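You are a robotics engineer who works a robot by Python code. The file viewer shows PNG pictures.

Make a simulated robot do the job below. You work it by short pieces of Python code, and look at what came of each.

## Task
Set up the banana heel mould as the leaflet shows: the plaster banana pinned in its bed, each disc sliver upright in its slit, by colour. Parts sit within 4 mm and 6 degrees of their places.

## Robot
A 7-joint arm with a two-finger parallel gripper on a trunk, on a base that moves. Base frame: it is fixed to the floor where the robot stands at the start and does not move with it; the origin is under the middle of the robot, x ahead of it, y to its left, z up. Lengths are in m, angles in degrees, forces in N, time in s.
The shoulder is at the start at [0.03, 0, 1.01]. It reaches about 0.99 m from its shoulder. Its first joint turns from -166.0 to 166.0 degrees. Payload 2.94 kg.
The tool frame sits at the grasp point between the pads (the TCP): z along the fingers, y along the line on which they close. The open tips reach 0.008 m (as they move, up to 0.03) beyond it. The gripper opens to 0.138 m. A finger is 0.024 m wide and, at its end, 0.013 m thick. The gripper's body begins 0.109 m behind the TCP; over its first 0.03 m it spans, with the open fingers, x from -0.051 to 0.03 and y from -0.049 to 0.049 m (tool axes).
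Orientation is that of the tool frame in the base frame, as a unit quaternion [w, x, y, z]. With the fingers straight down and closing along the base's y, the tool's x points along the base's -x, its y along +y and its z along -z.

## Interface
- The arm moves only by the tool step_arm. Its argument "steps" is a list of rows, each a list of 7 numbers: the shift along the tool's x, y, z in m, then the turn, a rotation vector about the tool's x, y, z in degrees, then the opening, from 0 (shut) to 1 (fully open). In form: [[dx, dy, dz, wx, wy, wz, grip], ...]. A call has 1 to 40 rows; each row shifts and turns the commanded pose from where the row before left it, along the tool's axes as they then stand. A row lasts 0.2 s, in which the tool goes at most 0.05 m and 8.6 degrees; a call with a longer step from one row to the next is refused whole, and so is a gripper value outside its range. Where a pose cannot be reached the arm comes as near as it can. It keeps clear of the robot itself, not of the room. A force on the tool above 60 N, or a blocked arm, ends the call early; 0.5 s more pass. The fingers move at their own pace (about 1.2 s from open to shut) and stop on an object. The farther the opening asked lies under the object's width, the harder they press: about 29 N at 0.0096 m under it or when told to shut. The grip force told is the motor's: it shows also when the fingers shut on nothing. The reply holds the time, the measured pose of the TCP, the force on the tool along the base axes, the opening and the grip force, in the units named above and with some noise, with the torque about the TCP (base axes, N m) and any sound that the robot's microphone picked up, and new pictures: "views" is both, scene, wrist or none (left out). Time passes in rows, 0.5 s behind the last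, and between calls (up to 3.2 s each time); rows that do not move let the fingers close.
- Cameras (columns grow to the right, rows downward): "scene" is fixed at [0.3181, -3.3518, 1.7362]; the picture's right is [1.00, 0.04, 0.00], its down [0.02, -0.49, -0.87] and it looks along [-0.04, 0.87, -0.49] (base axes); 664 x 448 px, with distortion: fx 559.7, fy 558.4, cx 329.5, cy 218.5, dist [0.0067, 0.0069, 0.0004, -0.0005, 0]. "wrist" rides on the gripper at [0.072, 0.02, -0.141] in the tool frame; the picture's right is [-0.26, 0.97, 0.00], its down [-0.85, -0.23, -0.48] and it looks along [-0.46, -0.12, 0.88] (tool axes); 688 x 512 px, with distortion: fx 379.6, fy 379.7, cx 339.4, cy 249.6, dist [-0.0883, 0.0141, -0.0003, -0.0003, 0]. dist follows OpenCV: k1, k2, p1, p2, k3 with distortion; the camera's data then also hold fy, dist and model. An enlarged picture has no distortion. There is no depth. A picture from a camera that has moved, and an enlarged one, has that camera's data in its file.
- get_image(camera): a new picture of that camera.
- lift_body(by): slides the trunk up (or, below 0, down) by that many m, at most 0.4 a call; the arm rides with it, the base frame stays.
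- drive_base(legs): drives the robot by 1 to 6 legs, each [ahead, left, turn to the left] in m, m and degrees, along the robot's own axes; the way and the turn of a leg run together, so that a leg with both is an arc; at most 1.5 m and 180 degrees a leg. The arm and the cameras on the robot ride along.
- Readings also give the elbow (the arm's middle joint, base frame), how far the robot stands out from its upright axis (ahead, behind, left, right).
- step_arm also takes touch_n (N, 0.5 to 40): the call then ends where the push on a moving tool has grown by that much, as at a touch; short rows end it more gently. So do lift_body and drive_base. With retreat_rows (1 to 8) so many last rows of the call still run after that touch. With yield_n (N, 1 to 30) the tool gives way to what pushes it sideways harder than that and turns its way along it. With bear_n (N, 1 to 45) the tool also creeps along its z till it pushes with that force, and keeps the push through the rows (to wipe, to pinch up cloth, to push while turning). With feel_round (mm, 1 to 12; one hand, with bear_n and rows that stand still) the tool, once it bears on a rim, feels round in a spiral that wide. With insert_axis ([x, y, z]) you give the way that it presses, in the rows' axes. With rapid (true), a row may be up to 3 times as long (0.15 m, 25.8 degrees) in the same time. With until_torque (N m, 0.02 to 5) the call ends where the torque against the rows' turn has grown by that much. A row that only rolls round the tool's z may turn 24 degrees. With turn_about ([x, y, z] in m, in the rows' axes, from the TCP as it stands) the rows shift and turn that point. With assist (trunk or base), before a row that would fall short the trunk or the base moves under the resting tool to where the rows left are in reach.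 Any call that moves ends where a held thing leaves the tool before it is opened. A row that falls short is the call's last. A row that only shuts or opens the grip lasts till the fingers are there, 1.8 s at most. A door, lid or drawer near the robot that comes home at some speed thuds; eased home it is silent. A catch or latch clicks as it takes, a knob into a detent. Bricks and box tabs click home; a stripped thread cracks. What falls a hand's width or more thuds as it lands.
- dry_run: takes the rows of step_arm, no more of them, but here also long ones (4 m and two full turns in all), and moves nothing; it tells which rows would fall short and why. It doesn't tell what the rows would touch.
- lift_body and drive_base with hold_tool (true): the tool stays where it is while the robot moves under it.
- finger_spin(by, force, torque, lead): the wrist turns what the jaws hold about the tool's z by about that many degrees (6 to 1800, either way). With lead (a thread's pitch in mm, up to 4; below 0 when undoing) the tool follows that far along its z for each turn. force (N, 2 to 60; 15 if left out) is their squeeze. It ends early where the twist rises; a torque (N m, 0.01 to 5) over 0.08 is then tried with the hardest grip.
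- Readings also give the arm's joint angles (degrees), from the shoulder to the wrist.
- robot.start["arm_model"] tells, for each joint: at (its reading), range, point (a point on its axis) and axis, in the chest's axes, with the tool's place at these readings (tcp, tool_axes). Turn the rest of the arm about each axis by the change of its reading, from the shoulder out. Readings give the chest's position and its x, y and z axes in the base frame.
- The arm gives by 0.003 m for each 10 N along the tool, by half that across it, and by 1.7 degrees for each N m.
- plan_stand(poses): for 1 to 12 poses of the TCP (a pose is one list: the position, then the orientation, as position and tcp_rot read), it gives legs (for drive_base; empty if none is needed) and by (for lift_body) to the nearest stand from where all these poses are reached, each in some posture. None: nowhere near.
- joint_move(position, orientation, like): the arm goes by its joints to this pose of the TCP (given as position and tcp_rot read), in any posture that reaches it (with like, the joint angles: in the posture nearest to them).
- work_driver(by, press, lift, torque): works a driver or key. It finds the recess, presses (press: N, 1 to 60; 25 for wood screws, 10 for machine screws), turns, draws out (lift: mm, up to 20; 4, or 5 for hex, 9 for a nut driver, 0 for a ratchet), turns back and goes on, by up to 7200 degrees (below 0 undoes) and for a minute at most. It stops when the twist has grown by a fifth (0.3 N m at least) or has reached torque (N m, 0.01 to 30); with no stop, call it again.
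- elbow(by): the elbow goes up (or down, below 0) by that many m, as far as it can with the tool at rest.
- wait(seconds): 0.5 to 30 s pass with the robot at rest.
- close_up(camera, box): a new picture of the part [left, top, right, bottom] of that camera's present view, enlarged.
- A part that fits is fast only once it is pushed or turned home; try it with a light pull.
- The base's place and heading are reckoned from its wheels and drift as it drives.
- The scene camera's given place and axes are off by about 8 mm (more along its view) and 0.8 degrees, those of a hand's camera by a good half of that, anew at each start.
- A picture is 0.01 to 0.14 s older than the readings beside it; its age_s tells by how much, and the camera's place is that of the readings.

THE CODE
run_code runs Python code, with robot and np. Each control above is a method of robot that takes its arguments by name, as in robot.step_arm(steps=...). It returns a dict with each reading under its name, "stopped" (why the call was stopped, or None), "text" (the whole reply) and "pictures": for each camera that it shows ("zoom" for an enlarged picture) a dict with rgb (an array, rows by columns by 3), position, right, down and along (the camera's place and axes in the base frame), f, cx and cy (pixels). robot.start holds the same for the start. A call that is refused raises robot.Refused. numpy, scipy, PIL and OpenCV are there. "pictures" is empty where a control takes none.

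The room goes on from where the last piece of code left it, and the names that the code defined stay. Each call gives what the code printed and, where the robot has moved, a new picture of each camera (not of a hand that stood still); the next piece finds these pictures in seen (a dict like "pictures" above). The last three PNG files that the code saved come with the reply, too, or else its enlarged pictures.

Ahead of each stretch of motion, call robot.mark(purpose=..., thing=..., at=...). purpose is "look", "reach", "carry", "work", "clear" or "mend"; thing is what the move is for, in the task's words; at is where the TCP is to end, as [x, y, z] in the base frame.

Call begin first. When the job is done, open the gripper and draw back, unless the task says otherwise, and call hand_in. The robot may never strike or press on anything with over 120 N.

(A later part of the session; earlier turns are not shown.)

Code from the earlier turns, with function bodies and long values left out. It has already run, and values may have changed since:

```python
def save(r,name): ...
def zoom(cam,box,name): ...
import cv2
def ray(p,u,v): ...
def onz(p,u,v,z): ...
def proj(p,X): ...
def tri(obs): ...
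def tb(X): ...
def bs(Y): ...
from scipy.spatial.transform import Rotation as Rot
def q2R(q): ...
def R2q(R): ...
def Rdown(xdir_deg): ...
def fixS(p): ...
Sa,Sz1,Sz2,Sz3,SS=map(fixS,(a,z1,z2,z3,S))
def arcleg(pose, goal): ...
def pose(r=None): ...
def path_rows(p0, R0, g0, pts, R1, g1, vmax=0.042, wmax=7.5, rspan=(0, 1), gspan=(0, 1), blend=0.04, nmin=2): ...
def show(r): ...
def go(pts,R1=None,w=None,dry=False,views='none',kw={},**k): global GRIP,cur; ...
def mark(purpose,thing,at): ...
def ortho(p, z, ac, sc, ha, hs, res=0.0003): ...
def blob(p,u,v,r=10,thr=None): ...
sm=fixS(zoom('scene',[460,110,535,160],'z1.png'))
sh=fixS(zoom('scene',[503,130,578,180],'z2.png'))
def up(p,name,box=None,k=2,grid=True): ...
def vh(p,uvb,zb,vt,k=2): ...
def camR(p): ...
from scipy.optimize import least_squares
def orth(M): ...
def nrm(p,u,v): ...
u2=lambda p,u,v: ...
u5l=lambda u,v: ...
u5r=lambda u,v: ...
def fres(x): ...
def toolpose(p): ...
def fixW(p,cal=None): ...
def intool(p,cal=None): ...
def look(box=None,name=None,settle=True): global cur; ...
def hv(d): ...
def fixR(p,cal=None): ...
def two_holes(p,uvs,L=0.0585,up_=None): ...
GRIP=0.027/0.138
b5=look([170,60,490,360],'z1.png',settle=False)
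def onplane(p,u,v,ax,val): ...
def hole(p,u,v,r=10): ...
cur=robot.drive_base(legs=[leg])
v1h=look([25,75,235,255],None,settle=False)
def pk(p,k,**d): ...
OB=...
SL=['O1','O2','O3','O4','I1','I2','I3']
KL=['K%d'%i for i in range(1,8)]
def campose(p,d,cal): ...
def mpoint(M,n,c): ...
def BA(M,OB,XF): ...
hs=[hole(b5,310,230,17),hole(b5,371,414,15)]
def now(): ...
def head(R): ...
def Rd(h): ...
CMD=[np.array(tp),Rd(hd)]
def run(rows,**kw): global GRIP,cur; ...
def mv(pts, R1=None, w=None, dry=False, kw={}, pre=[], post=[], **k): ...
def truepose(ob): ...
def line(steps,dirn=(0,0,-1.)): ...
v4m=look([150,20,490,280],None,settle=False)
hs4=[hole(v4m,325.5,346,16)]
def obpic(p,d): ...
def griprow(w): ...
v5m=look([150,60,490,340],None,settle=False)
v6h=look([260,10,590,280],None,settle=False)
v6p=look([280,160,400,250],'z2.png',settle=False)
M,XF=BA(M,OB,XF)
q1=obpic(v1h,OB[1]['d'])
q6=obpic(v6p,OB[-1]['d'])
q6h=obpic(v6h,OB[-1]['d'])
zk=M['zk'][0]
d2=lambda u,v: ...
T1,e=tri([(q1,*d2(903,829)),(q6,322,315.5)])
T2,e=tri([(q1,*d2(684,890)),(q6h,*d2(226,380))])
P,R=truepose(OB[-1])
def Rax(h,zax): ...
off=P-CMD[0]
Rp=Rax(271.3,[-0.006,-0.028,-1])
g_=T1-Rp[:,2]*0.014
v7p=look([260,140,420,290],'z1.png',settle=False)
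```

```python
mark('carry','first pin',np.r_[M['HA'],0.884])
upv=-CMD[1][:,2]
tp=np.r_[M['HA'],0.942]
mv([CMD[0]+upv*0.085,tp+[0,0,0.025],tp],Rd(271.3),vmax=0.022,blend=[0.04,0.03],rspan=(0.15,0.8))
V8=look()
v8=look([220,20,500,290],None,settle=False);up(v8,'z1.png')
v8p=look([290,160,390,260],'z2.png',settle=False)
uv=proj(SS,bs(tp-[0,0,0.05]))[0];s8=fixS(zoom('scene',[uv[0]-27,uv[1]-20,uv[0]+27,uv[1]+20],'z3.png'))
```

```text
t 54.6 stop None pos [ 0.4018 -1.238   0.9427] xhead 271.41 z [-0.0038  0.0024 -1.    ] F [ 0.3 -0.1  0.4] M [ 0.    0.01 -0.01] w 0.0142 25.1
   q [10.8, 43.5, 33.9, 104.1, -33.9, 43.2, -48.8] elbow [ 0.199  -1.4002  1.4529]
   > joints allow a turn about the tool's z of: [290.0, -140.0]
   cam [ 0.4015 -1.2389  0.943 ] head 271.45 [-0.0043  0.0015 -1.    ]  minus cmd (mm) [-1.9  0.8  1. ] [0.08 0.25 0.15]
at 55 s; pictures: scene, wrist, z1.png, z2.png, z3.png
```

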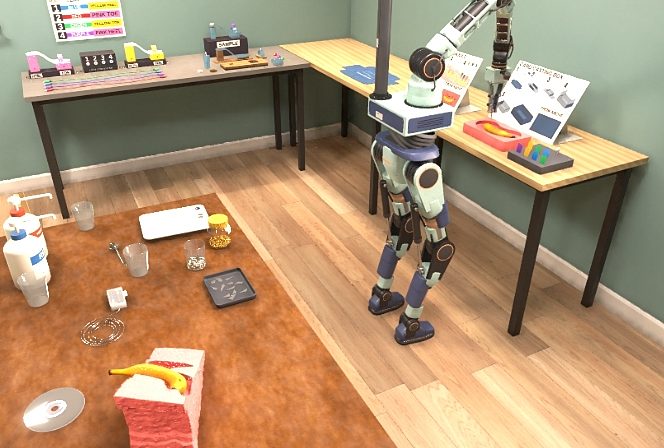

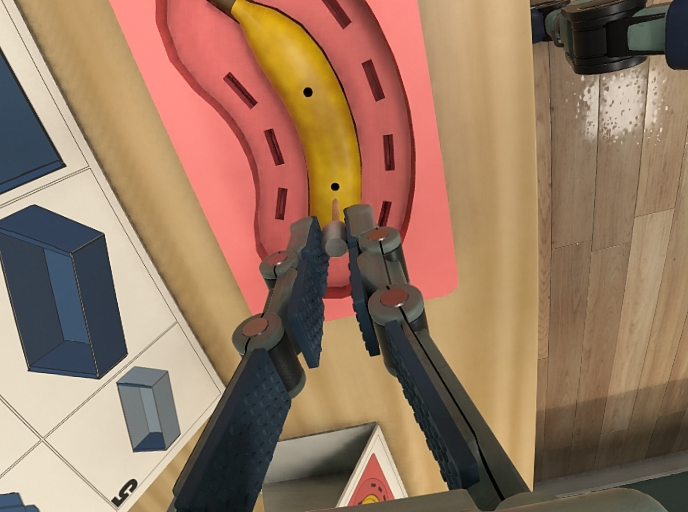

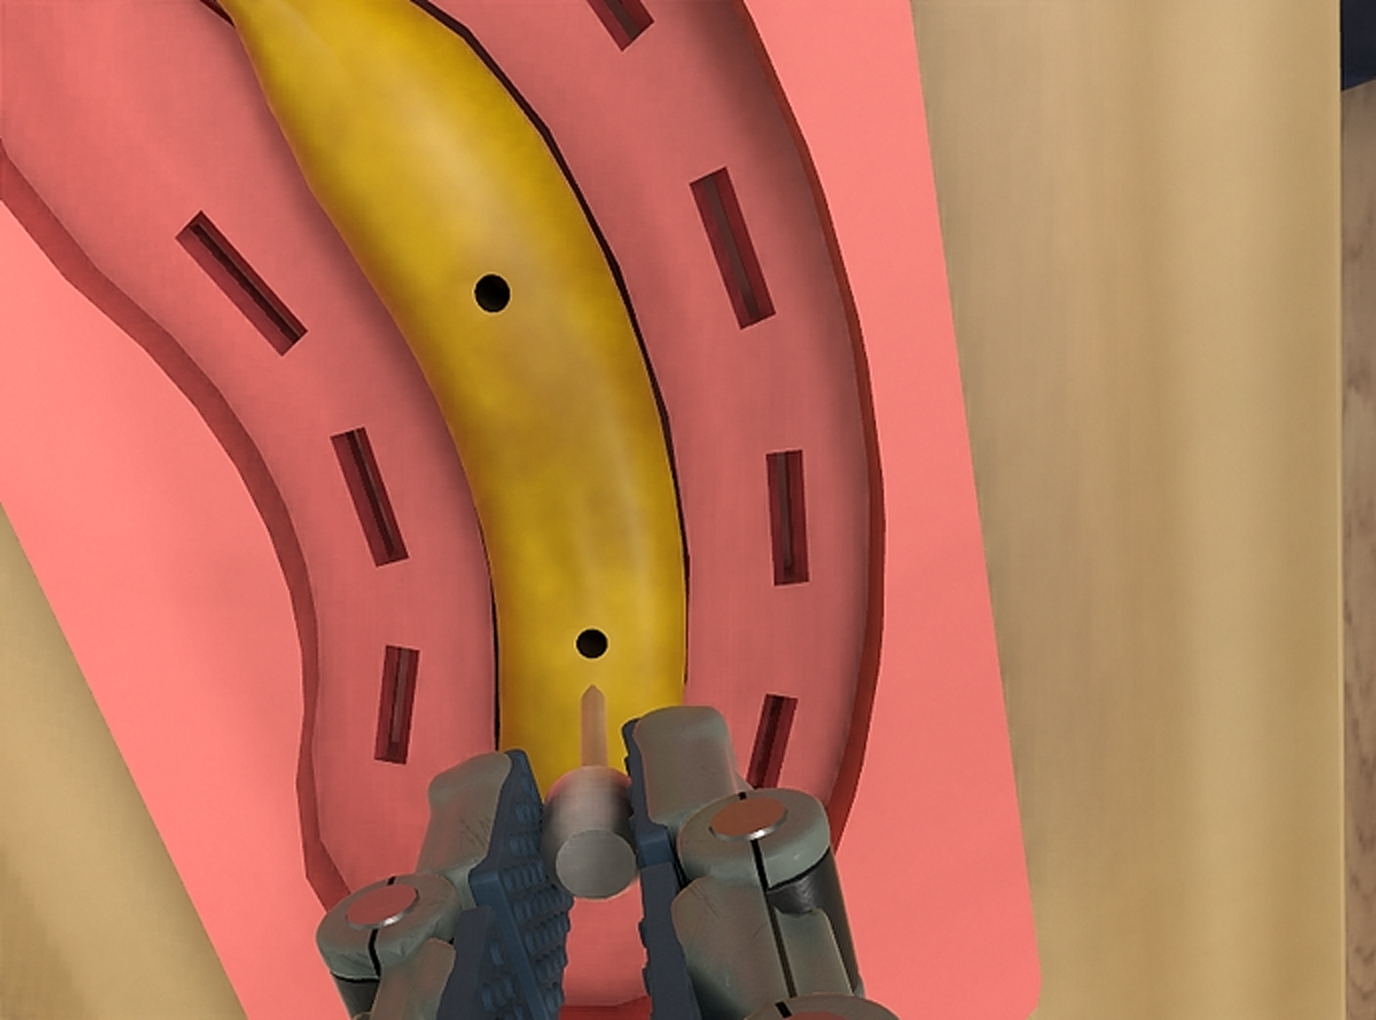

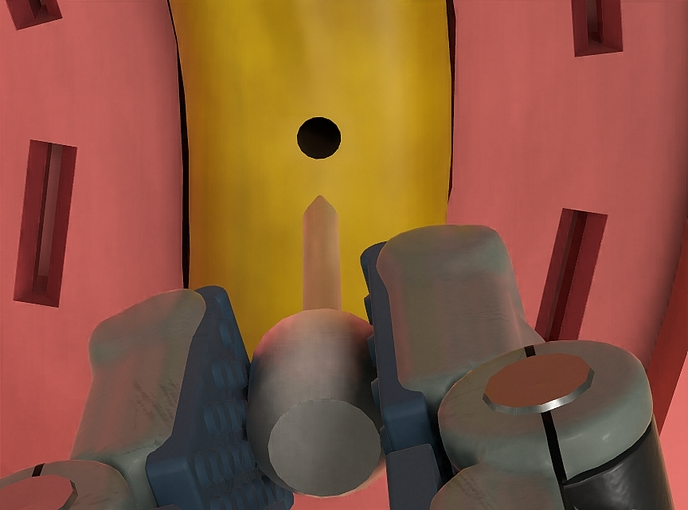

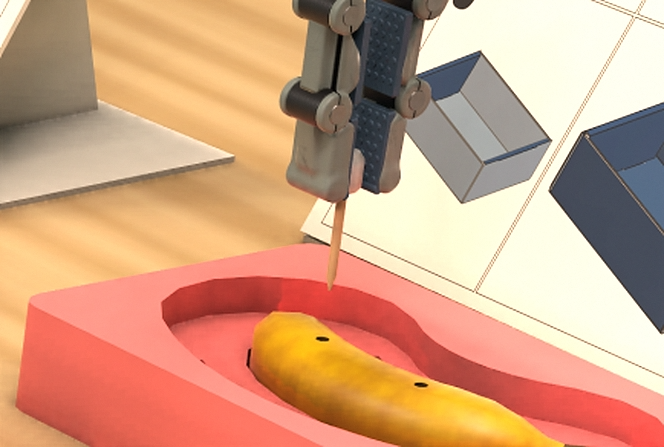

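```python
OB.append(dict(p=v8,free=False,o=pk(v8,2,I3=[(308,333),(283,355),(201,211),(175,236)],I2=[(408,558),(378,567),(361,427),(330,437)],I1=[(405,765),(374,761),(419,650),(388,645)],O4=[(654,20),(624,51)],O3=[(776,314),(742,330),(723,167),(689,182)],O2=[(809,582),(775,585),(801,450),(766,453)],O1=[None,None,(798,698),(767,693)])))
M,XF=BA(M,OB,XF);CAL=XF[:6].copy()
for k in ['zf','zk','LW']+SL+['HA','HB']: print(k,M[k][:2],np.degrees(M[k][2:]).round(2))
q8=obpic(v8,OB[-1]['d']);q8p=obpic(v8p,OB[-1]['d']);q5=obpic(v5m,OB[4]['d'])
uA=hole(v8p,319,138,30);uB=hole(v8,246,146.5,14)
BHA,e=tri([(q8p,*uA[:2]),(q5,*hole(v5m,391,442,15)[:2])]);print('A',BHA,e)
BHB,e=tri([(q8,*uB[:2]),(q5,*hole(v5m,326,245,16)[:2])]);print('B',BHB,e)
for z in(0.850,0.851,0.852): print(z,onz(q8p,*uA[:2],z),onz(q8,*uB[:2],z))
def scn(p,x):
    q=dict(p);Rr=Rot.from_rotvec(x[3:]).as_matrix()
    q['position']=tb(p['position'])+x[:3]
    for k in('right','down','along'): q[k]=Rr@tb(p[k])
    return q
sA=hole(s8,322,339,9);sB=hole(s8,421,385,9);print(sA,sB)
SP=[(sm,d2(598,313),mpoint(M,'I1','LN')),(sm,d2(620,309),mpoint(M,'I1','LF')),(sm,d2(648,341),mpoint(M,'I1','RF')),(sm,d2(627,346),mpoint(M,'I1','RN')),(sm,d2(660,369),mpoint(M,'I2','LN')),(sm,d2(741,394),mpoint(M,'I2','RF')),(sm,d2(785,418),mpoint(M,'I3','LN')),(sm,d2(885,433),mpoint(M,'I3','RF')),(sm,d2(515,403),mpoint(M,'HA',None)),
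 (sh,d2(218,377),mpoint(M,'K1','LN')),(sh,d2(351,444),mpoint(M,'K2','LN')),(sh,d2(491,512),mpoint(M,'K3','LN')),(sh,d2(635,582),mpoint(M,'K4','LN')),(sh,d2(736,615),mpoint(M,'K4','RF')),(sh,d2(779,226),T1),(sh,d2(976,314),T2)]
s_=least_squares(lambda x:np.r_[np.concatenate([(proj(scn(p,x),X)[0]-uv)/0.7 for p,uv,X in SP]),x[:3]/0.015,x[3:]/0.015],np.zeros(6),x_scale=0.001,loss='soft_l1');XS=s_.x;print(XS*1000,s_.fun.round(1))
qs=scn(s8,XS)
BHA,e=tri([(q8p,*uA[:2]),(qs,*sA[:2])]);print('A',BHA,e)
BHB,e=tri([(q8,*uB[:2]),(qs,*sB[:2])]);print('B',BHB,e)
up(s8,'z1.png',(280,130,400,360),5)
```

```text
rms 0.7751897961556998 max 3.4274171529411053 cal [  6.7728   2.6457   5.1258   1.1754 -10.2042  -0.9137  25.8125   7.7319]
[[-1.2329  7.5016  0.4632 -0.5045  0.3153  6.1184]
 [ 0.1495  0.484   0.4471 -1.0834  0.2894 -0.2631]
 [ 0.1917 -1.1651 -1.1997 -0.0097 -0.0558  0.1269]
 [-0.6845 -0.988   0.0156 -0.563   0.8897 -1.0372]
 [-0.4821  0.6073  1.3224  0.6567 -0.3906  0.4916]
 [-0.2083  0.4524 -1.1514  0.4993 -0.3485  1.332 ]
 [ 1.2657  0.2579  0.1777  0.1225 -0.2289 -0.3873]]
zf [0.8294] []
zk [0.8309] []
LW [0.0243 0.0062] []
O1 [ 0.3766 -1.2015] [-22.47]
O2 [ 0.3648 -1.2466] [-6.67]
O3 [ 0.3658 -1.293 ] [9.33]
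O4 [ 0.3795 -1.3374] [25.15]
I1 [ 0.4456 -1.2287] [-23.75]
I2 [ 0.4377 -1.2683] [1.52]
I3 [ 0.4471 -1.3074] [26.14]
HA [ 0.4032 -1.2398] []
HB [ 0.4044 -1.2982] []
A [ 0.4034 -1.2398  0.8516] [array([-0.4,  0. ]), array([ 0.2, -0. ])]
B [ 0.4046 -1.2982  0.8515] [array([-0., -0.]), array([0., 0.])]
0.85 [ 0.4035 -1.2392  0.85  ] [ 0.4048 -1.298   0.85  ]
0.851 [ 0.4034 -1.2396  0.851 ] [ 0.4047 -1.2981  0.851 ]
0.852 [ 0.4033 -1.2399  0.852 ] [ 0.4046 -1.2982  0.852 ]
(322.0707321166992, 338.5387144088745, 12.999931335449219) (420.5660161972046, 384.44389724731445, 13.20770263671875)
[ 42.8022 -27.9756  16.6731  -0.2621   5.4126  19.7876] [-0.3 -1.2  0.9  1.5  0.2  2.3 -1.8 -1.1 -1.  -0.3  1.1  0.5 -2.   0.2
 -1.2 -0.4  0.8 -0.5  0.9  0.9  1.9 -0.   0.3 -0.4 -1.1 -0.6 -1.3  0.2
  1.3  0.2  0.2  0.1  2.9 -1.9  1.1 -0.   0.4  1.3]
A [ 0.4032 -1.2397  0.8517] [array([1.1, 0.7]), array([0.8, 0.2])]
B [ 0.4046 -1.2981  0.8515] [array([0.1, 0. ]), array([0.5, 0.1])]
at 55 s; pictures: z1.png
```

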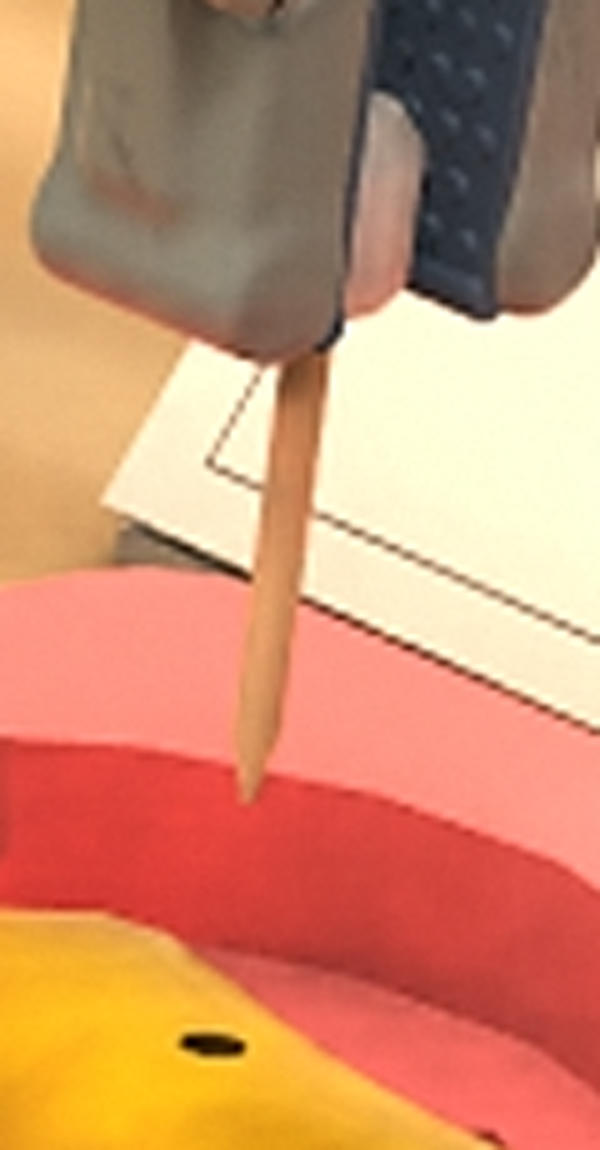

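```python
BHA=np.array([0.4033,-1.2398,0.8516]);BHB=np.array([0.4046,-1.2982,0.8515])
ds=proj(qs,BHA)[0]-sA[:2];print(ds)
tip,e=tri([(q8p,320,198),(qs,329.0+ds[0],290.0+ds[1])]);print('tip',tip,e)
P,R=truepose(OB[-1]);print('tip in tool',R.T@(tip-P),'tool',P,R[:,2])
# shaft line: plane from scene camera, meet with ray to the head's top centre
o,d1=ray(qs,329.0+ds[0],290.0+ds[1]);_,d2_=ray(qs,340.0+ds[0],205.6+ds[1]);n=np.cross(d1,d2_)
ow,dw=ray(q8p,324.5,447.5);top=ow+dw*((o-ow)@n)/(dw@n);print('top by plane',top,R.T@(top-P))
for z in(0.012,0.013,0.014):
    t_=onplane(intool(v8p),324.5,447.5,2,z);tw=P+R@t_;ax=(tip-tw);print(t_,'axis',ax/np.linalg.norm(ax),np.linalg.norm(ax),'dia',np.linalg.norm(onplane(intool(v8p),268.5,447.5,2,z)-onplane(intool(v8p),380.5,447.5,2,z)))
print('at grasp',onplane(intool(v7p),331,366,2,0.013))
print('tip-hole mm',(tip-BHA)*1000)
```

```text
[1.167  0.5519]
tip [ 0.4031 -1.24    0.8725] [array([-0.9, -0.6]), array([ 0.1, -0. ])]
tip in tool [ 0.0013 -0.0006  0.0708] tool [ 0.4028 -1.2388  0.9434] [-0.0045  0.0011 -1.    ]
top by plane [ 0.4025 -1.2396  0.9316] [0.0009 0.0003 0.0118]
[0.0007 0.0003 0.012 ] axis [ 0.0101 -0.0086 -0.9999] 0.05884532616558919 dia 0.009827777343075692
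[0.0002 0.0001 0.013 ] axis [ 0.0079 -0.0179 -0.9998] 0.05785125621689552 dia 0.00989423771566734
[-0.0003 -0.      0.014 ] axis [ 0.0057 -0.0276 -0.9996] 0.056862695993559795 dia 0.009960698088259
at grasp [0.0003 0.0002 0.013 ]
tip-hole mm [-0.1873 -0.2003 20.9217]
at 55 s; pictures: none, as the robot has not moved
```

```python
z0=cur['position'][2]
run(line([0.005]*3+[0.003]*11+[0.0015]*10),touch_n=4)
print('descended',z0-cur['position'][2])
v9=look([220,20,500,290],None);print(cur['mean force']);up(v9,'z1.png')
s9=fixS(zoom('scene',[468,100,522,140],'z2.png'))
```

```text
t 60.3 stop None pos [ 0.4024 -1.2392  0.8802] xhead 271.51 z [-0.0038  0.0024 -1.    ] F [ 0.2 -0.6  2.4] M [-0.03 -0.02  0.01] w 0.0142 24.4
   q [7.1, 50.1, 28.8, 103.5, -38.1, 36.7, -45.7] elbow [ 0.2277 -1.3918  1.4178]
   > joints allow a turn about the tool's z of: [290.0, -150.0]
   cam [ 0.4031 -1.2385  0.8817] head 271.43 [-0.0049  0.0002 -1.    ]  minus cmd (mm) [-0.4  1.2  2.7] [0.01 0.28 0.13]
descended 0.06259999999999999
[0.14, -0.04, 0.95]
at 61 s; pictures: scene, wrist, z1.png, z2.png
```

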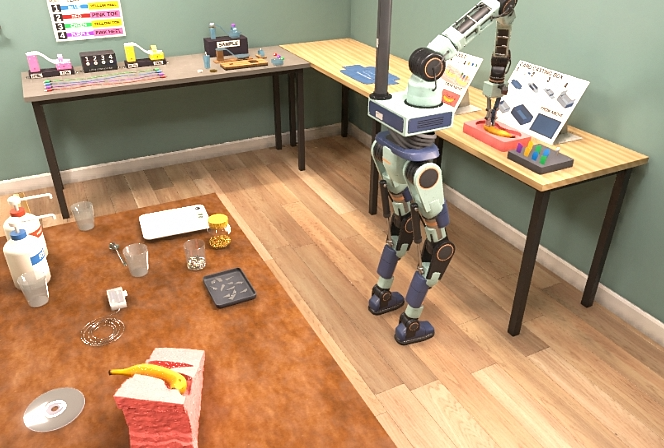

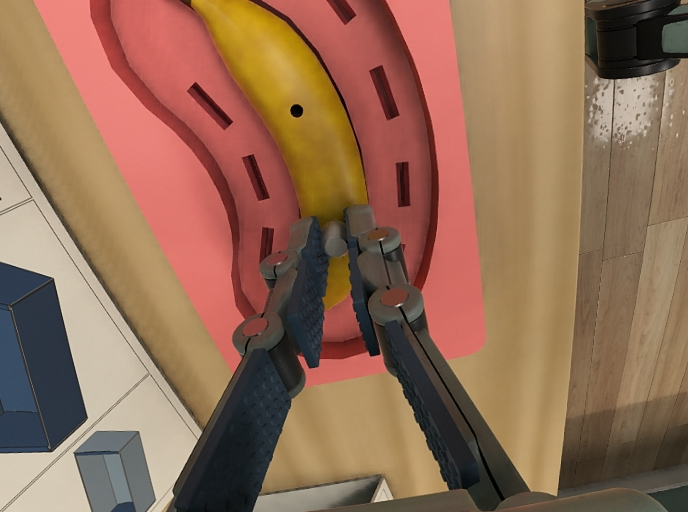

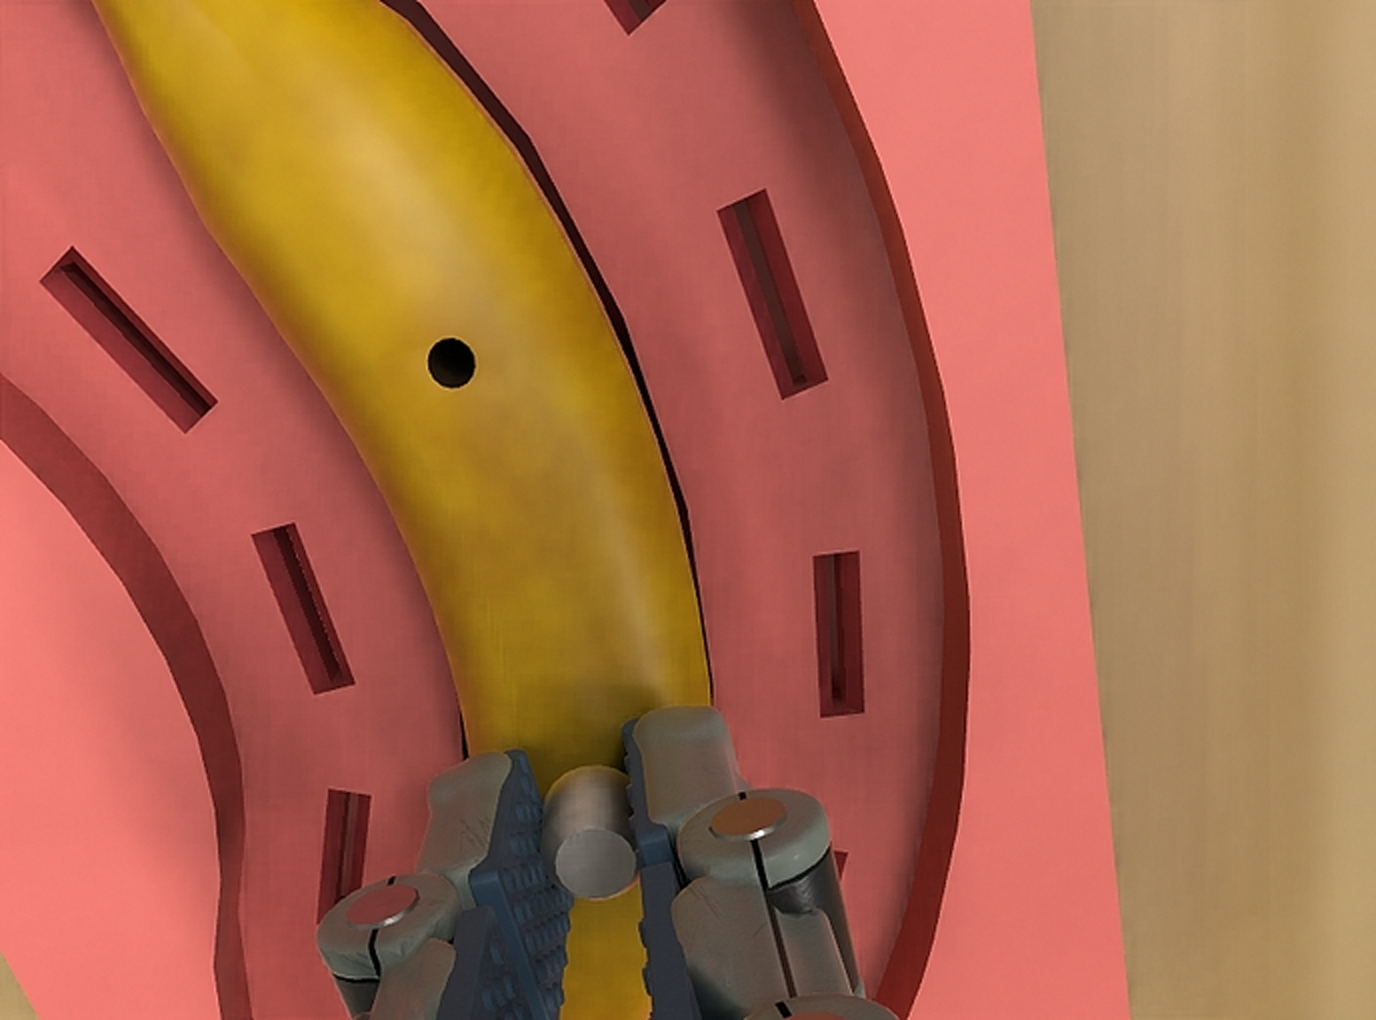

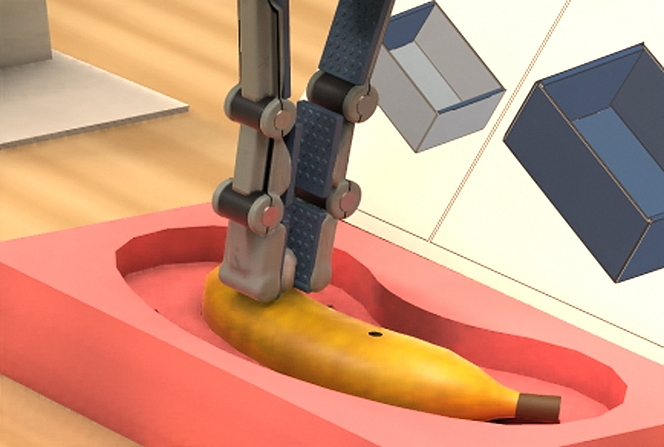

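```python
mark('work','first pin',CMD[0]-[0,0,0.001])
def still(n=3): return [[0,0,0,0,0,0,GRIP]]*n
run(line([0.001]*4)+still(2))
print(z0-cur['position'][2])
v10=look([290,160,390,260],'z1.png',settle=False)
s10=fixS(zoom('scene',[468,100,522,140],'z2.png'))
```

```text
t 62.1 stop None pos [ 0.4024 -1.2392  0.8801] xhead 271.41 z [-0.0038  0.0024 -1.    ] F [-0.9 -1.   9.7] M [-0.05  0.02  0.02] w 0.0142 25.1
   q [7.1, 50.2, 28.8, 103.4, -38.1, 36.7, -45.7] elbow [ 0.2284 -1.3899  1.4155]
   > mean force: [-0.77, -0.78, 9.76]
   > joints allow a turn about the tool's z of: [290.0, -150.0]
   cam [ 0.403  -1.2386  0.8817] head 271.41 [-0.0039  0.0004 -1.    ]  minus cmd (mm) [-0.5  1.1  6.7] [0.02 0.22 0.11]
0.06269999999999998
at 62 s; pictures: scene, wrist, z1.png, z2.png
```

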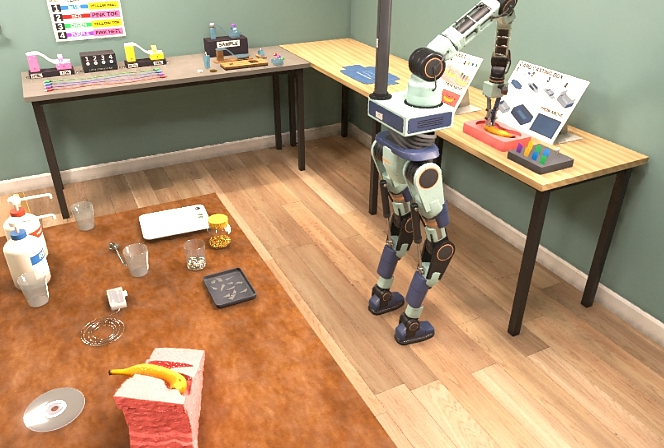

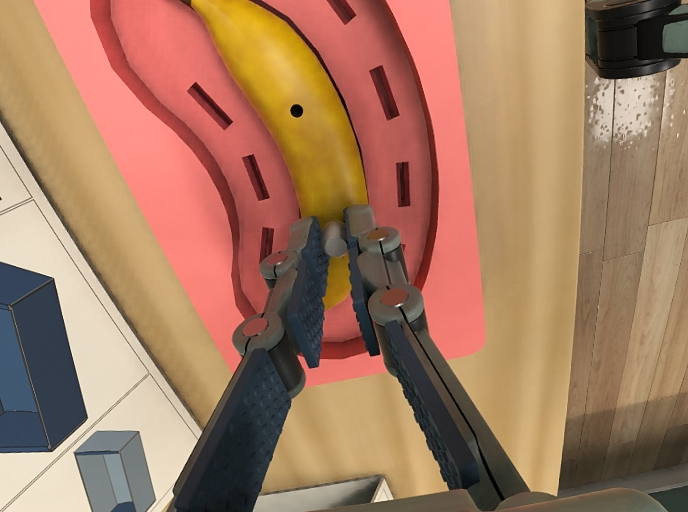

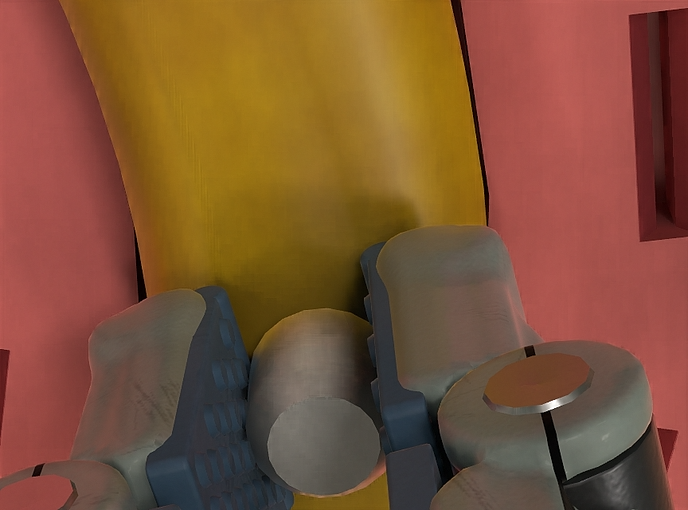

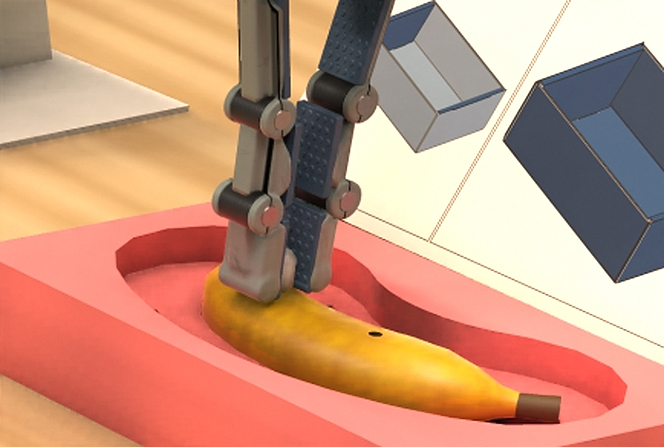

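```python
run(line([-0.002,-0.002,-0.001,-0.001])+still(3))
print(z0-cur['position'][2])
v11=look([290,160,390,260],'z1.png',settle=False)
```

```text
t 63.6 stop None pos [ 0.4024 -1.2388  0.8816] xhead 271.41 z [-0.0038  0.0024 -1.    ] F [ 0.2  0.2 -0.9] M [0.02 0.01 0.01] w 0.0142 24.8
   q [8.0, 50.3, 30.1, 103.5, -39.3, 37.3, -44.8] elbow [ 0.2281 -1.3954  1.4172]
   > mean force: [0.04, -0.13, -0.11]
   > joints allow a turn about the tool's z of: [290.0, -150.0]
   cam [ 0.4027 -1.2387  0.8838] head 271.49 [-0.0039  0.0018 -1.    ]  minus cmd (mm) [-0.8  1.   2.8] [0.1  0.22 0.19]
0.06119999999999992
at 64 s; pictures: scene, wrist, z1.png
```

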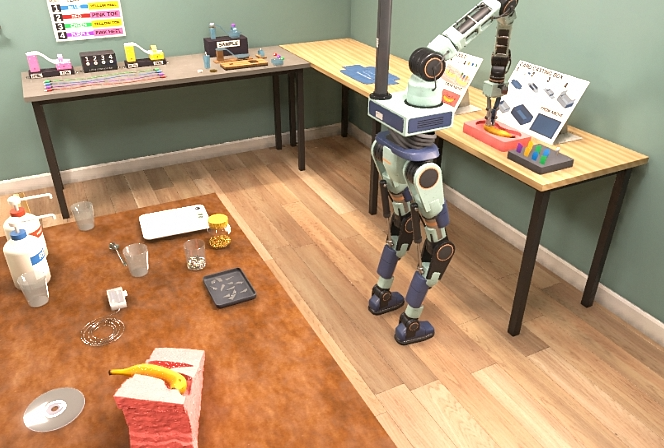

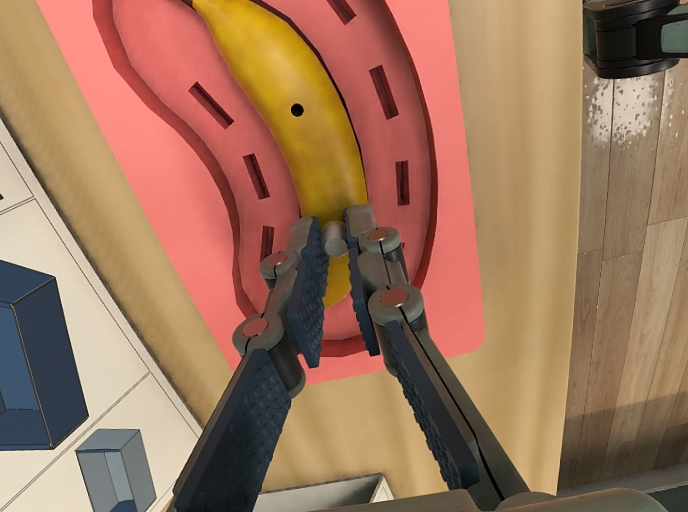

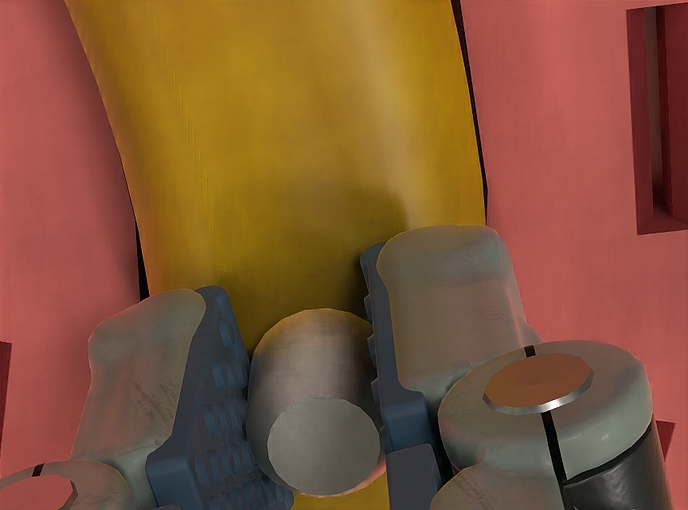

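```python
print(CMD[0])
run(line([-0.003,-0.005,-0.004,0.003,0.004,0.003,0.002,0.002,0.002,0.002,0.002,0.002,0.001])+still(3))
print(z0-cur['position'][2],CMD[0])
v12=look([290,160,390,260],'z1.png',settle=False)
s12=fixS(zoom('scene',[478,112,508,134],'z2.png'))
run(line([-0.003,-0.003,-0.002,-0.0013,-0.0008])+still(4))
print(z0-cur['position'][2],CMD[0])
```

```text
[ 0.4035 -1.2397  0.881 ]
t 66.9 stop None pos [ 0.4017 -1.2376  0.8804] xhead 271.41 z [-0.0027  0.0007 -1.    ] F [-3.  -1.4 20.4] M [-0.06  0.12 -0.03] w 0.0142 25.1
   q [7.7, 50.7, 29.7, 103.1, -39.3, 37.2, -44.8] elbow [ 0.2308 -1.3897  1.4168]
   > mean force: [-1.98, -2.72, 21.22]
   > joints allow a turn about the tool's z of: [290.0, -150.0]
   cam [ 0.4029 -1.2396  0.8796] head 271.44 [-0.0025  0.     -1.    ]  minus cmd (mm) [-0.6  0.1  9.6] [0.   0.14 0.14]
0.06240000000000001 [ 0.4035 -1.2397  0.87  ]
t 68.8 stop None pos [ 0.402  -1.2385  0.882 ] xhead 271.41 z [-0.0038  0.0024 -1.    ] F [ 0.4  0.6 -0.5] M [ 0.02 -0.02  0.04] w 0.0142 25.2
   q [7.9, 50.3, 29.9, 103.5, -39.1, 37.2, -45.0] elbow [ 0.2306 -1.3918  1.4172]
   > mean force: [0.14, 0.09, 0.54]
   > joints allow a turn about the tool's z of: [290.0, -150.0]
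   cam [ 0.4034 -1.2387  0.8826] head 271.45 [-0.0042 -0.0009 -1.    ]  minus cmd (mm) [-0.   1.   2.5] [-0.05  0.24  0.15]
0.060799999999999965 [ 0.4035 -1.2397  0.8801]
at 69 s; pictures: scene, wrist, z1.png, z2.png
```

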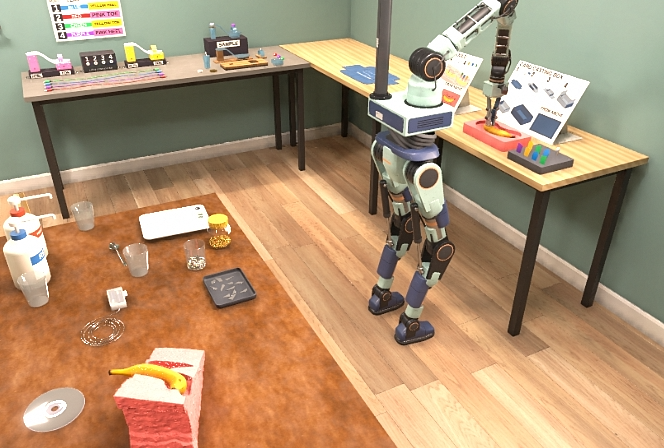

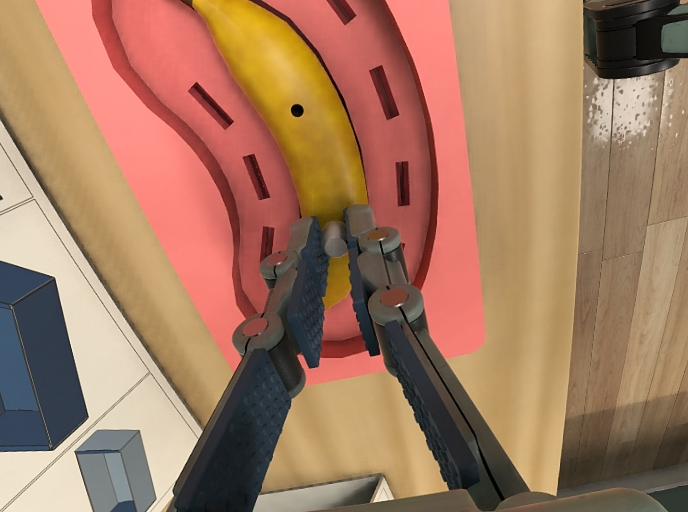

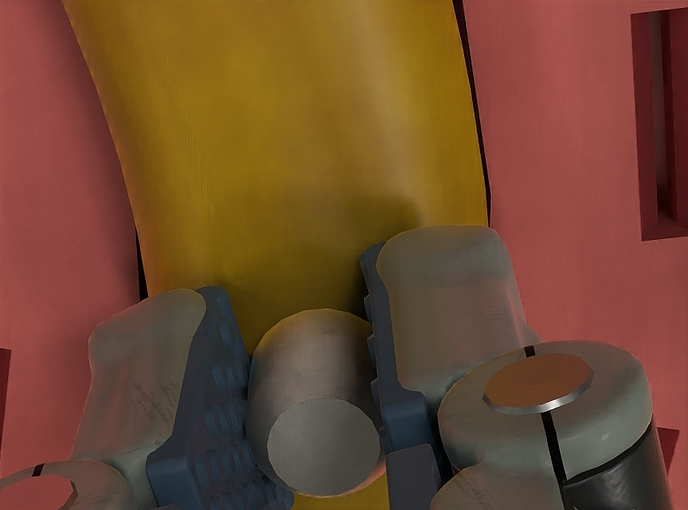

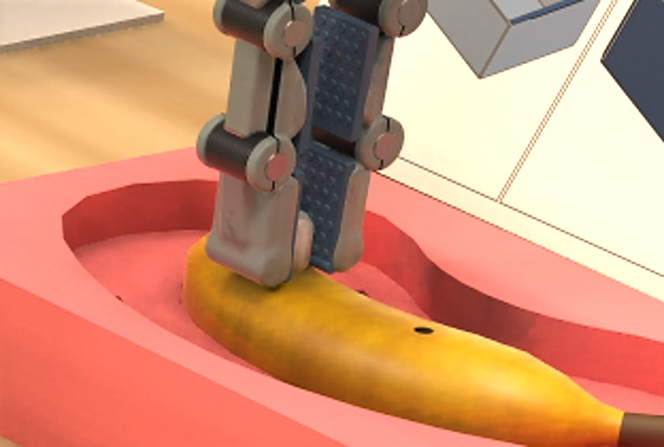

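```python
from scipy.ndimage import map_coordinates, gaussian_filter
v13=look([290,160,390,260],None,settle=False);v13w=look([220,20,500,290],None,settle=False)
s13=fixS(zoom('scene',[478,112,508,134],'z2.png'))
def shift(a,b,box):
    x0,y0,x1,y1=box
    A=gaussian_filter(a['rgb'].astype(np.float32).mean(2),1)[y0:y1,x0:x1];B=gaussian_filter(b['rgb'].astype(np.float32).mean(2),1)[y0:y1,x0:x1]
    Wm=np.eye(2,3,dtype=np.float32);cc,Wm=cv2.findTransformECC(np.ascontiguousarray(A),np.ascontiguousarray(B),Wm,cv2.MOTION_TRANSLATION,(3,200,1e-6),None,1);return Wm[:,2].round(2)
print('finger in scene px (4.1 px/mm)',shift(s12,s13,(200,20,400,200)),'mould',shift(s12,s13,(400,300,660,440)),s12['f'])
for n,p in[('10N',v10),('lifted',v11),('21N',v12),('now',v13)]: print(n,'head',shift(v8p,p,(262,385,385,490)),'pad',shift(v8p,p,(470,340,610,430)))
def edgepts(p,d,names,rng=0.0025):
    q=obpic(p,d);im=gaussian_filter(p['rgb'].astype(float),(0.7,0.7,0));H_,W_=im.shape[:2];out=[]
    for n in names:
        C={c:mpoint(M,n,c) for c in('LN','LF','RN','RF')};cen=sum(C.values())/4;uc=proj(q,cen)[0]
        if (cen-q['position'])@q['along']<0.05 or not(-50<uc[0]<W_+50 and -50<uc[1]<H_+50): continue
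        ppm=p['f']/((cen-q['position'])@q['along'])
        for c0,c1,k in(('LN','RN',10),('LF','RF',10),('LN','LF',4),('RN','RF',4)):
            a_,b_=proj(q,[C[c0],C[c1]]);t=(b_-a_)/np.linalg.norm(b_-a_);nn=np.array([t[1],-t[0]])
            if nn@(a_-uc)<0: nn=-nn
            for f_ in np.linspace(0.12,0.88,k) if k>4 else np.linspace(0.2,0.8,k):
                u=a_+(b_-a_)*f_;r_=rng*ppm;ss=np.arange(r_+3,-r_-3,-0.25);pts=u+ss[:,None]*nn
                if pts.min()<1 or pts[:,0].max()>W_-2 or pts[:,1].max()>H_-2: continue
                col=np.stack([map_coordinates(im[...,c],[pts[:,1],pts[:,0]],order=1) for c in range(3)],1);v=col[:,0];o_=col[:8].mean(0)
                if n[0]!='K' and not(o_[0]>1.5*o_[1] and abs(o_[1]-o_[2])<22 and o_[0]>95): continue
                if n[0]=='K' and not(o_.max()-o_.min()<12 and 50<o_[0]<125): continue
                g=v[:-12]-v[12:];idx=np.where(g>0.16*o_[0])[0]
                if not len(idx) or idx[0]<2: continue
                i0=idx[0]+4;i1=min(i0+14,len(v)-2);gg=-np.gradient(v);j=i0+np.argmax(gg[i0:i1])
                if j+10>=len(v) or j<9 or abs(v[:j-8]-o_[0]).max()>0.15*o_[0]: continue
                ins=col[j+8]
                if n[0]!='K' and not ins[0]>1.5*ins[1]: continue
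                if n[0]=='K' and ins.max()>0.9*o_[0]: continue
                w_=np.clip(gg[j-4:j+5]-0.5*gg[j],0,None);s0=(ss[j-4:j+5]*w_).sum()/w_.sum();uu=u+s0*nn
                out.append((n,c0,c1,nrm(p,*uu),uu))
    return out
def locate(p,names,d0=None,verbose=True,extra=[]):
    d=np.zeros(6) if d0 is None else d0.copy()
    for rng in(0.003,0.001,0.0007):
        E=[];fs=[]
        for pp in [p]+extra:
            e=edgepts(pp,d,names,rng);E+=e;fs+=[pp['f']]*len(e)
        fs=np.array(fs)
        A=np.array([mpoint(M,e[0],e[1]) for e in E]);B=np.array([mpoint(M,e[0],e[2]) for e in E]);U=np.array([e[3] for e in E])
        def res(d):
            c,Rc=campose(p,d,CAL);a_=(A-c)@Rc;b_=(B-c)@Rc;a_=a_[:,:2]/a_[:,2:];b_=b_[:,:2]/b_[:,2:];t=b_-a_;t/=np.linalg.norm(t,axis=1)[:,None]
            return np.r_[((U-a_)[:,0]*t[:,1]-(U-a_)[:,1]*t[:,0])*fs/0.6,d[:3]/0.0015,d[3:]/0.0012]
        s=least_squares(res,d,x_scale=0.001,loss='soft_l1' if rng>0.002 else 'cauchy',f_scale=1.5);d=s.x
    if verbose: print('locate: n',len(E),{n:sum(e[0]==n for e in E) for n in names},'med px %.2f'%(np.median(abs(s.fun[:-6]))*0.6),'d',(d*1000).round(2))
    return d
for p in(v8,v9,v13w):
    d=locate(p,SL);print(truepose(dict(p=p,d=d))[0],tb(p['rd']['position']))
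```

```text
finger in scene px (4.1 px/mm) [ 1.03 -4.03] mould [0.04 0.05] 8679.4
10N head [-0.53 -1.55] pad [-0.15  0.09]
lifted head [-0.56 -1.61] pad [-0.07  0.06]
21N head [-0.7  -0.83] pad [-0.22  0.11]
now head [-0.74 -0.81] pad [-0.08  0.04]
locate: n 168 {'O1': 21, 'O2': 28, 'O3': 28, 'O4': 7, 'I1': 28, 'I2': 28, 'I3': 28} med px 0.20 d [ 1.17  0.23  0.38  0.57 -0.06  0.03]
[ 0.4027 -1.2388  0.9436] [ 0.4017 -1.2381  0.9428]
locate: n 140 {'O1': 4, 'O2': 28, 'O3': 28, 'O4': 3, 'I1': 21, 'I2': 28, 'I3': 28} med px 0.32 d [-0.58 -0.5  -0.97  0.27 -0.24  0.58]
[ 0.4025 -1.2391  0.8808] [ 0.4024 -1.2392  0.8802]
locate: n 141 {'O1': 3, 'O2': 28, 'O3': 28, 'O4': 4, 'I1': 22, 'I2': 28, 'I3': 28} med px 0.27 d [-0.96 -0.37 -0.65  0.58  0.01 -0.18]
[ 0.4025 -1.2391  0.8819] [ 0.402  -1.2385  0.882 ]
at 69 s; pictures: z2.png
```

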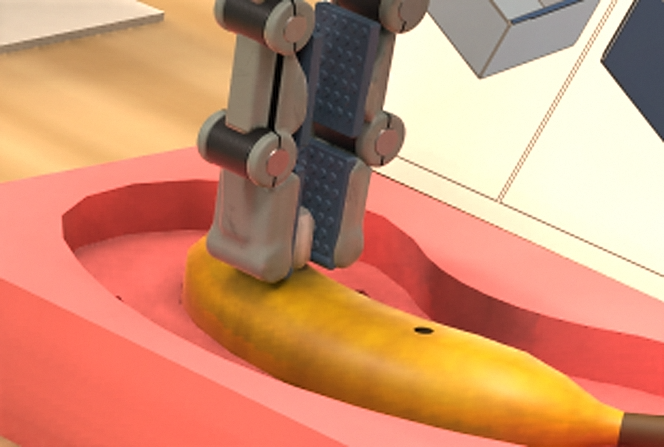

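```python
run(line([0.0012])+[griprow(0.028)])
mark('reach','second pin',T2+[0,0,0.014])
Rp=Rax(271.3,[-0.004,-0.028,-1])
tp=T2-Rp[:,2]*0.042
mv([CMD[0]+[0,0,0.06],np.r_[tp[:2],0.94],tp],Rp,vmax=0.035,blend=[0.035,0.03],rspan=(0.2,0.8))
v14=look([240,60,640,360],None);up(v14,'z1.png');v14p=look([280,160,400,260],'z2.png',settle=False)
d14=locate(v14,KL)
s14=fixS(zoom('scene',[468,105,522,145],'z3.png'))
```

```text
t 69.5 stop None pos [ 0.4023 -1.2387  0.8796] xhead 271.41 z [-0.0055  0.0013 -1.    ] F [-0.1  0.5  0.2] M [0.03 0.02 0.  ] w 0.028 0.0
   q [7.9, 50.5, 29.8, 103.5, -39.2, 37.1, -44.9] elbow [ 0.228  -1.3931  1.4161]
   > joints allow a turn about the tool's z of: [290.0, -150.0]
   cam [ 0.4016 -1.2383  0.8806] head 271.46 [-0.0057  0.0002 -1.    ]  minus cmd (mm) [-1.9  1.3  1.7] [0.01 0.33 0.16]
t 73.2 stop None pos [ 0.4629 -1.5852  0.9051] xhead 271.67 z [-0.0067 -0.0275 -0.9996] F [-0.3 -1.1 -0.3] M [-0.01  0.    0.01] w 0.028 0.1
   q [42.3, 56.4, 31.5, 84.5, -37.0, 49.6, -88.0] elbow [ 0.182  -1.5718  1.3864]
   > joints allow a turn about the tool's z of: [320.0, -100.0]
   cam [ 0.4649 -1.5849  0.906 ] head 271.56 [-0.0083 -0.0286 -0.9996]  minus cmd (mm) [-0.9  0.3  1.2] [-0.04  0.25  0.25]
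locate: n 73 {'K1': 9, 'K2': 7, 'K3': 6, 'K4': 5, 'K5': 14, 'K6': 16, 'K7': 16} med px 0.10 d [ 0.32 -0.88 -0.66  0.34 -0.34  0.59]
at 74 s; pictures: scene, wrist, z1.png, z2.png, z3.png
```

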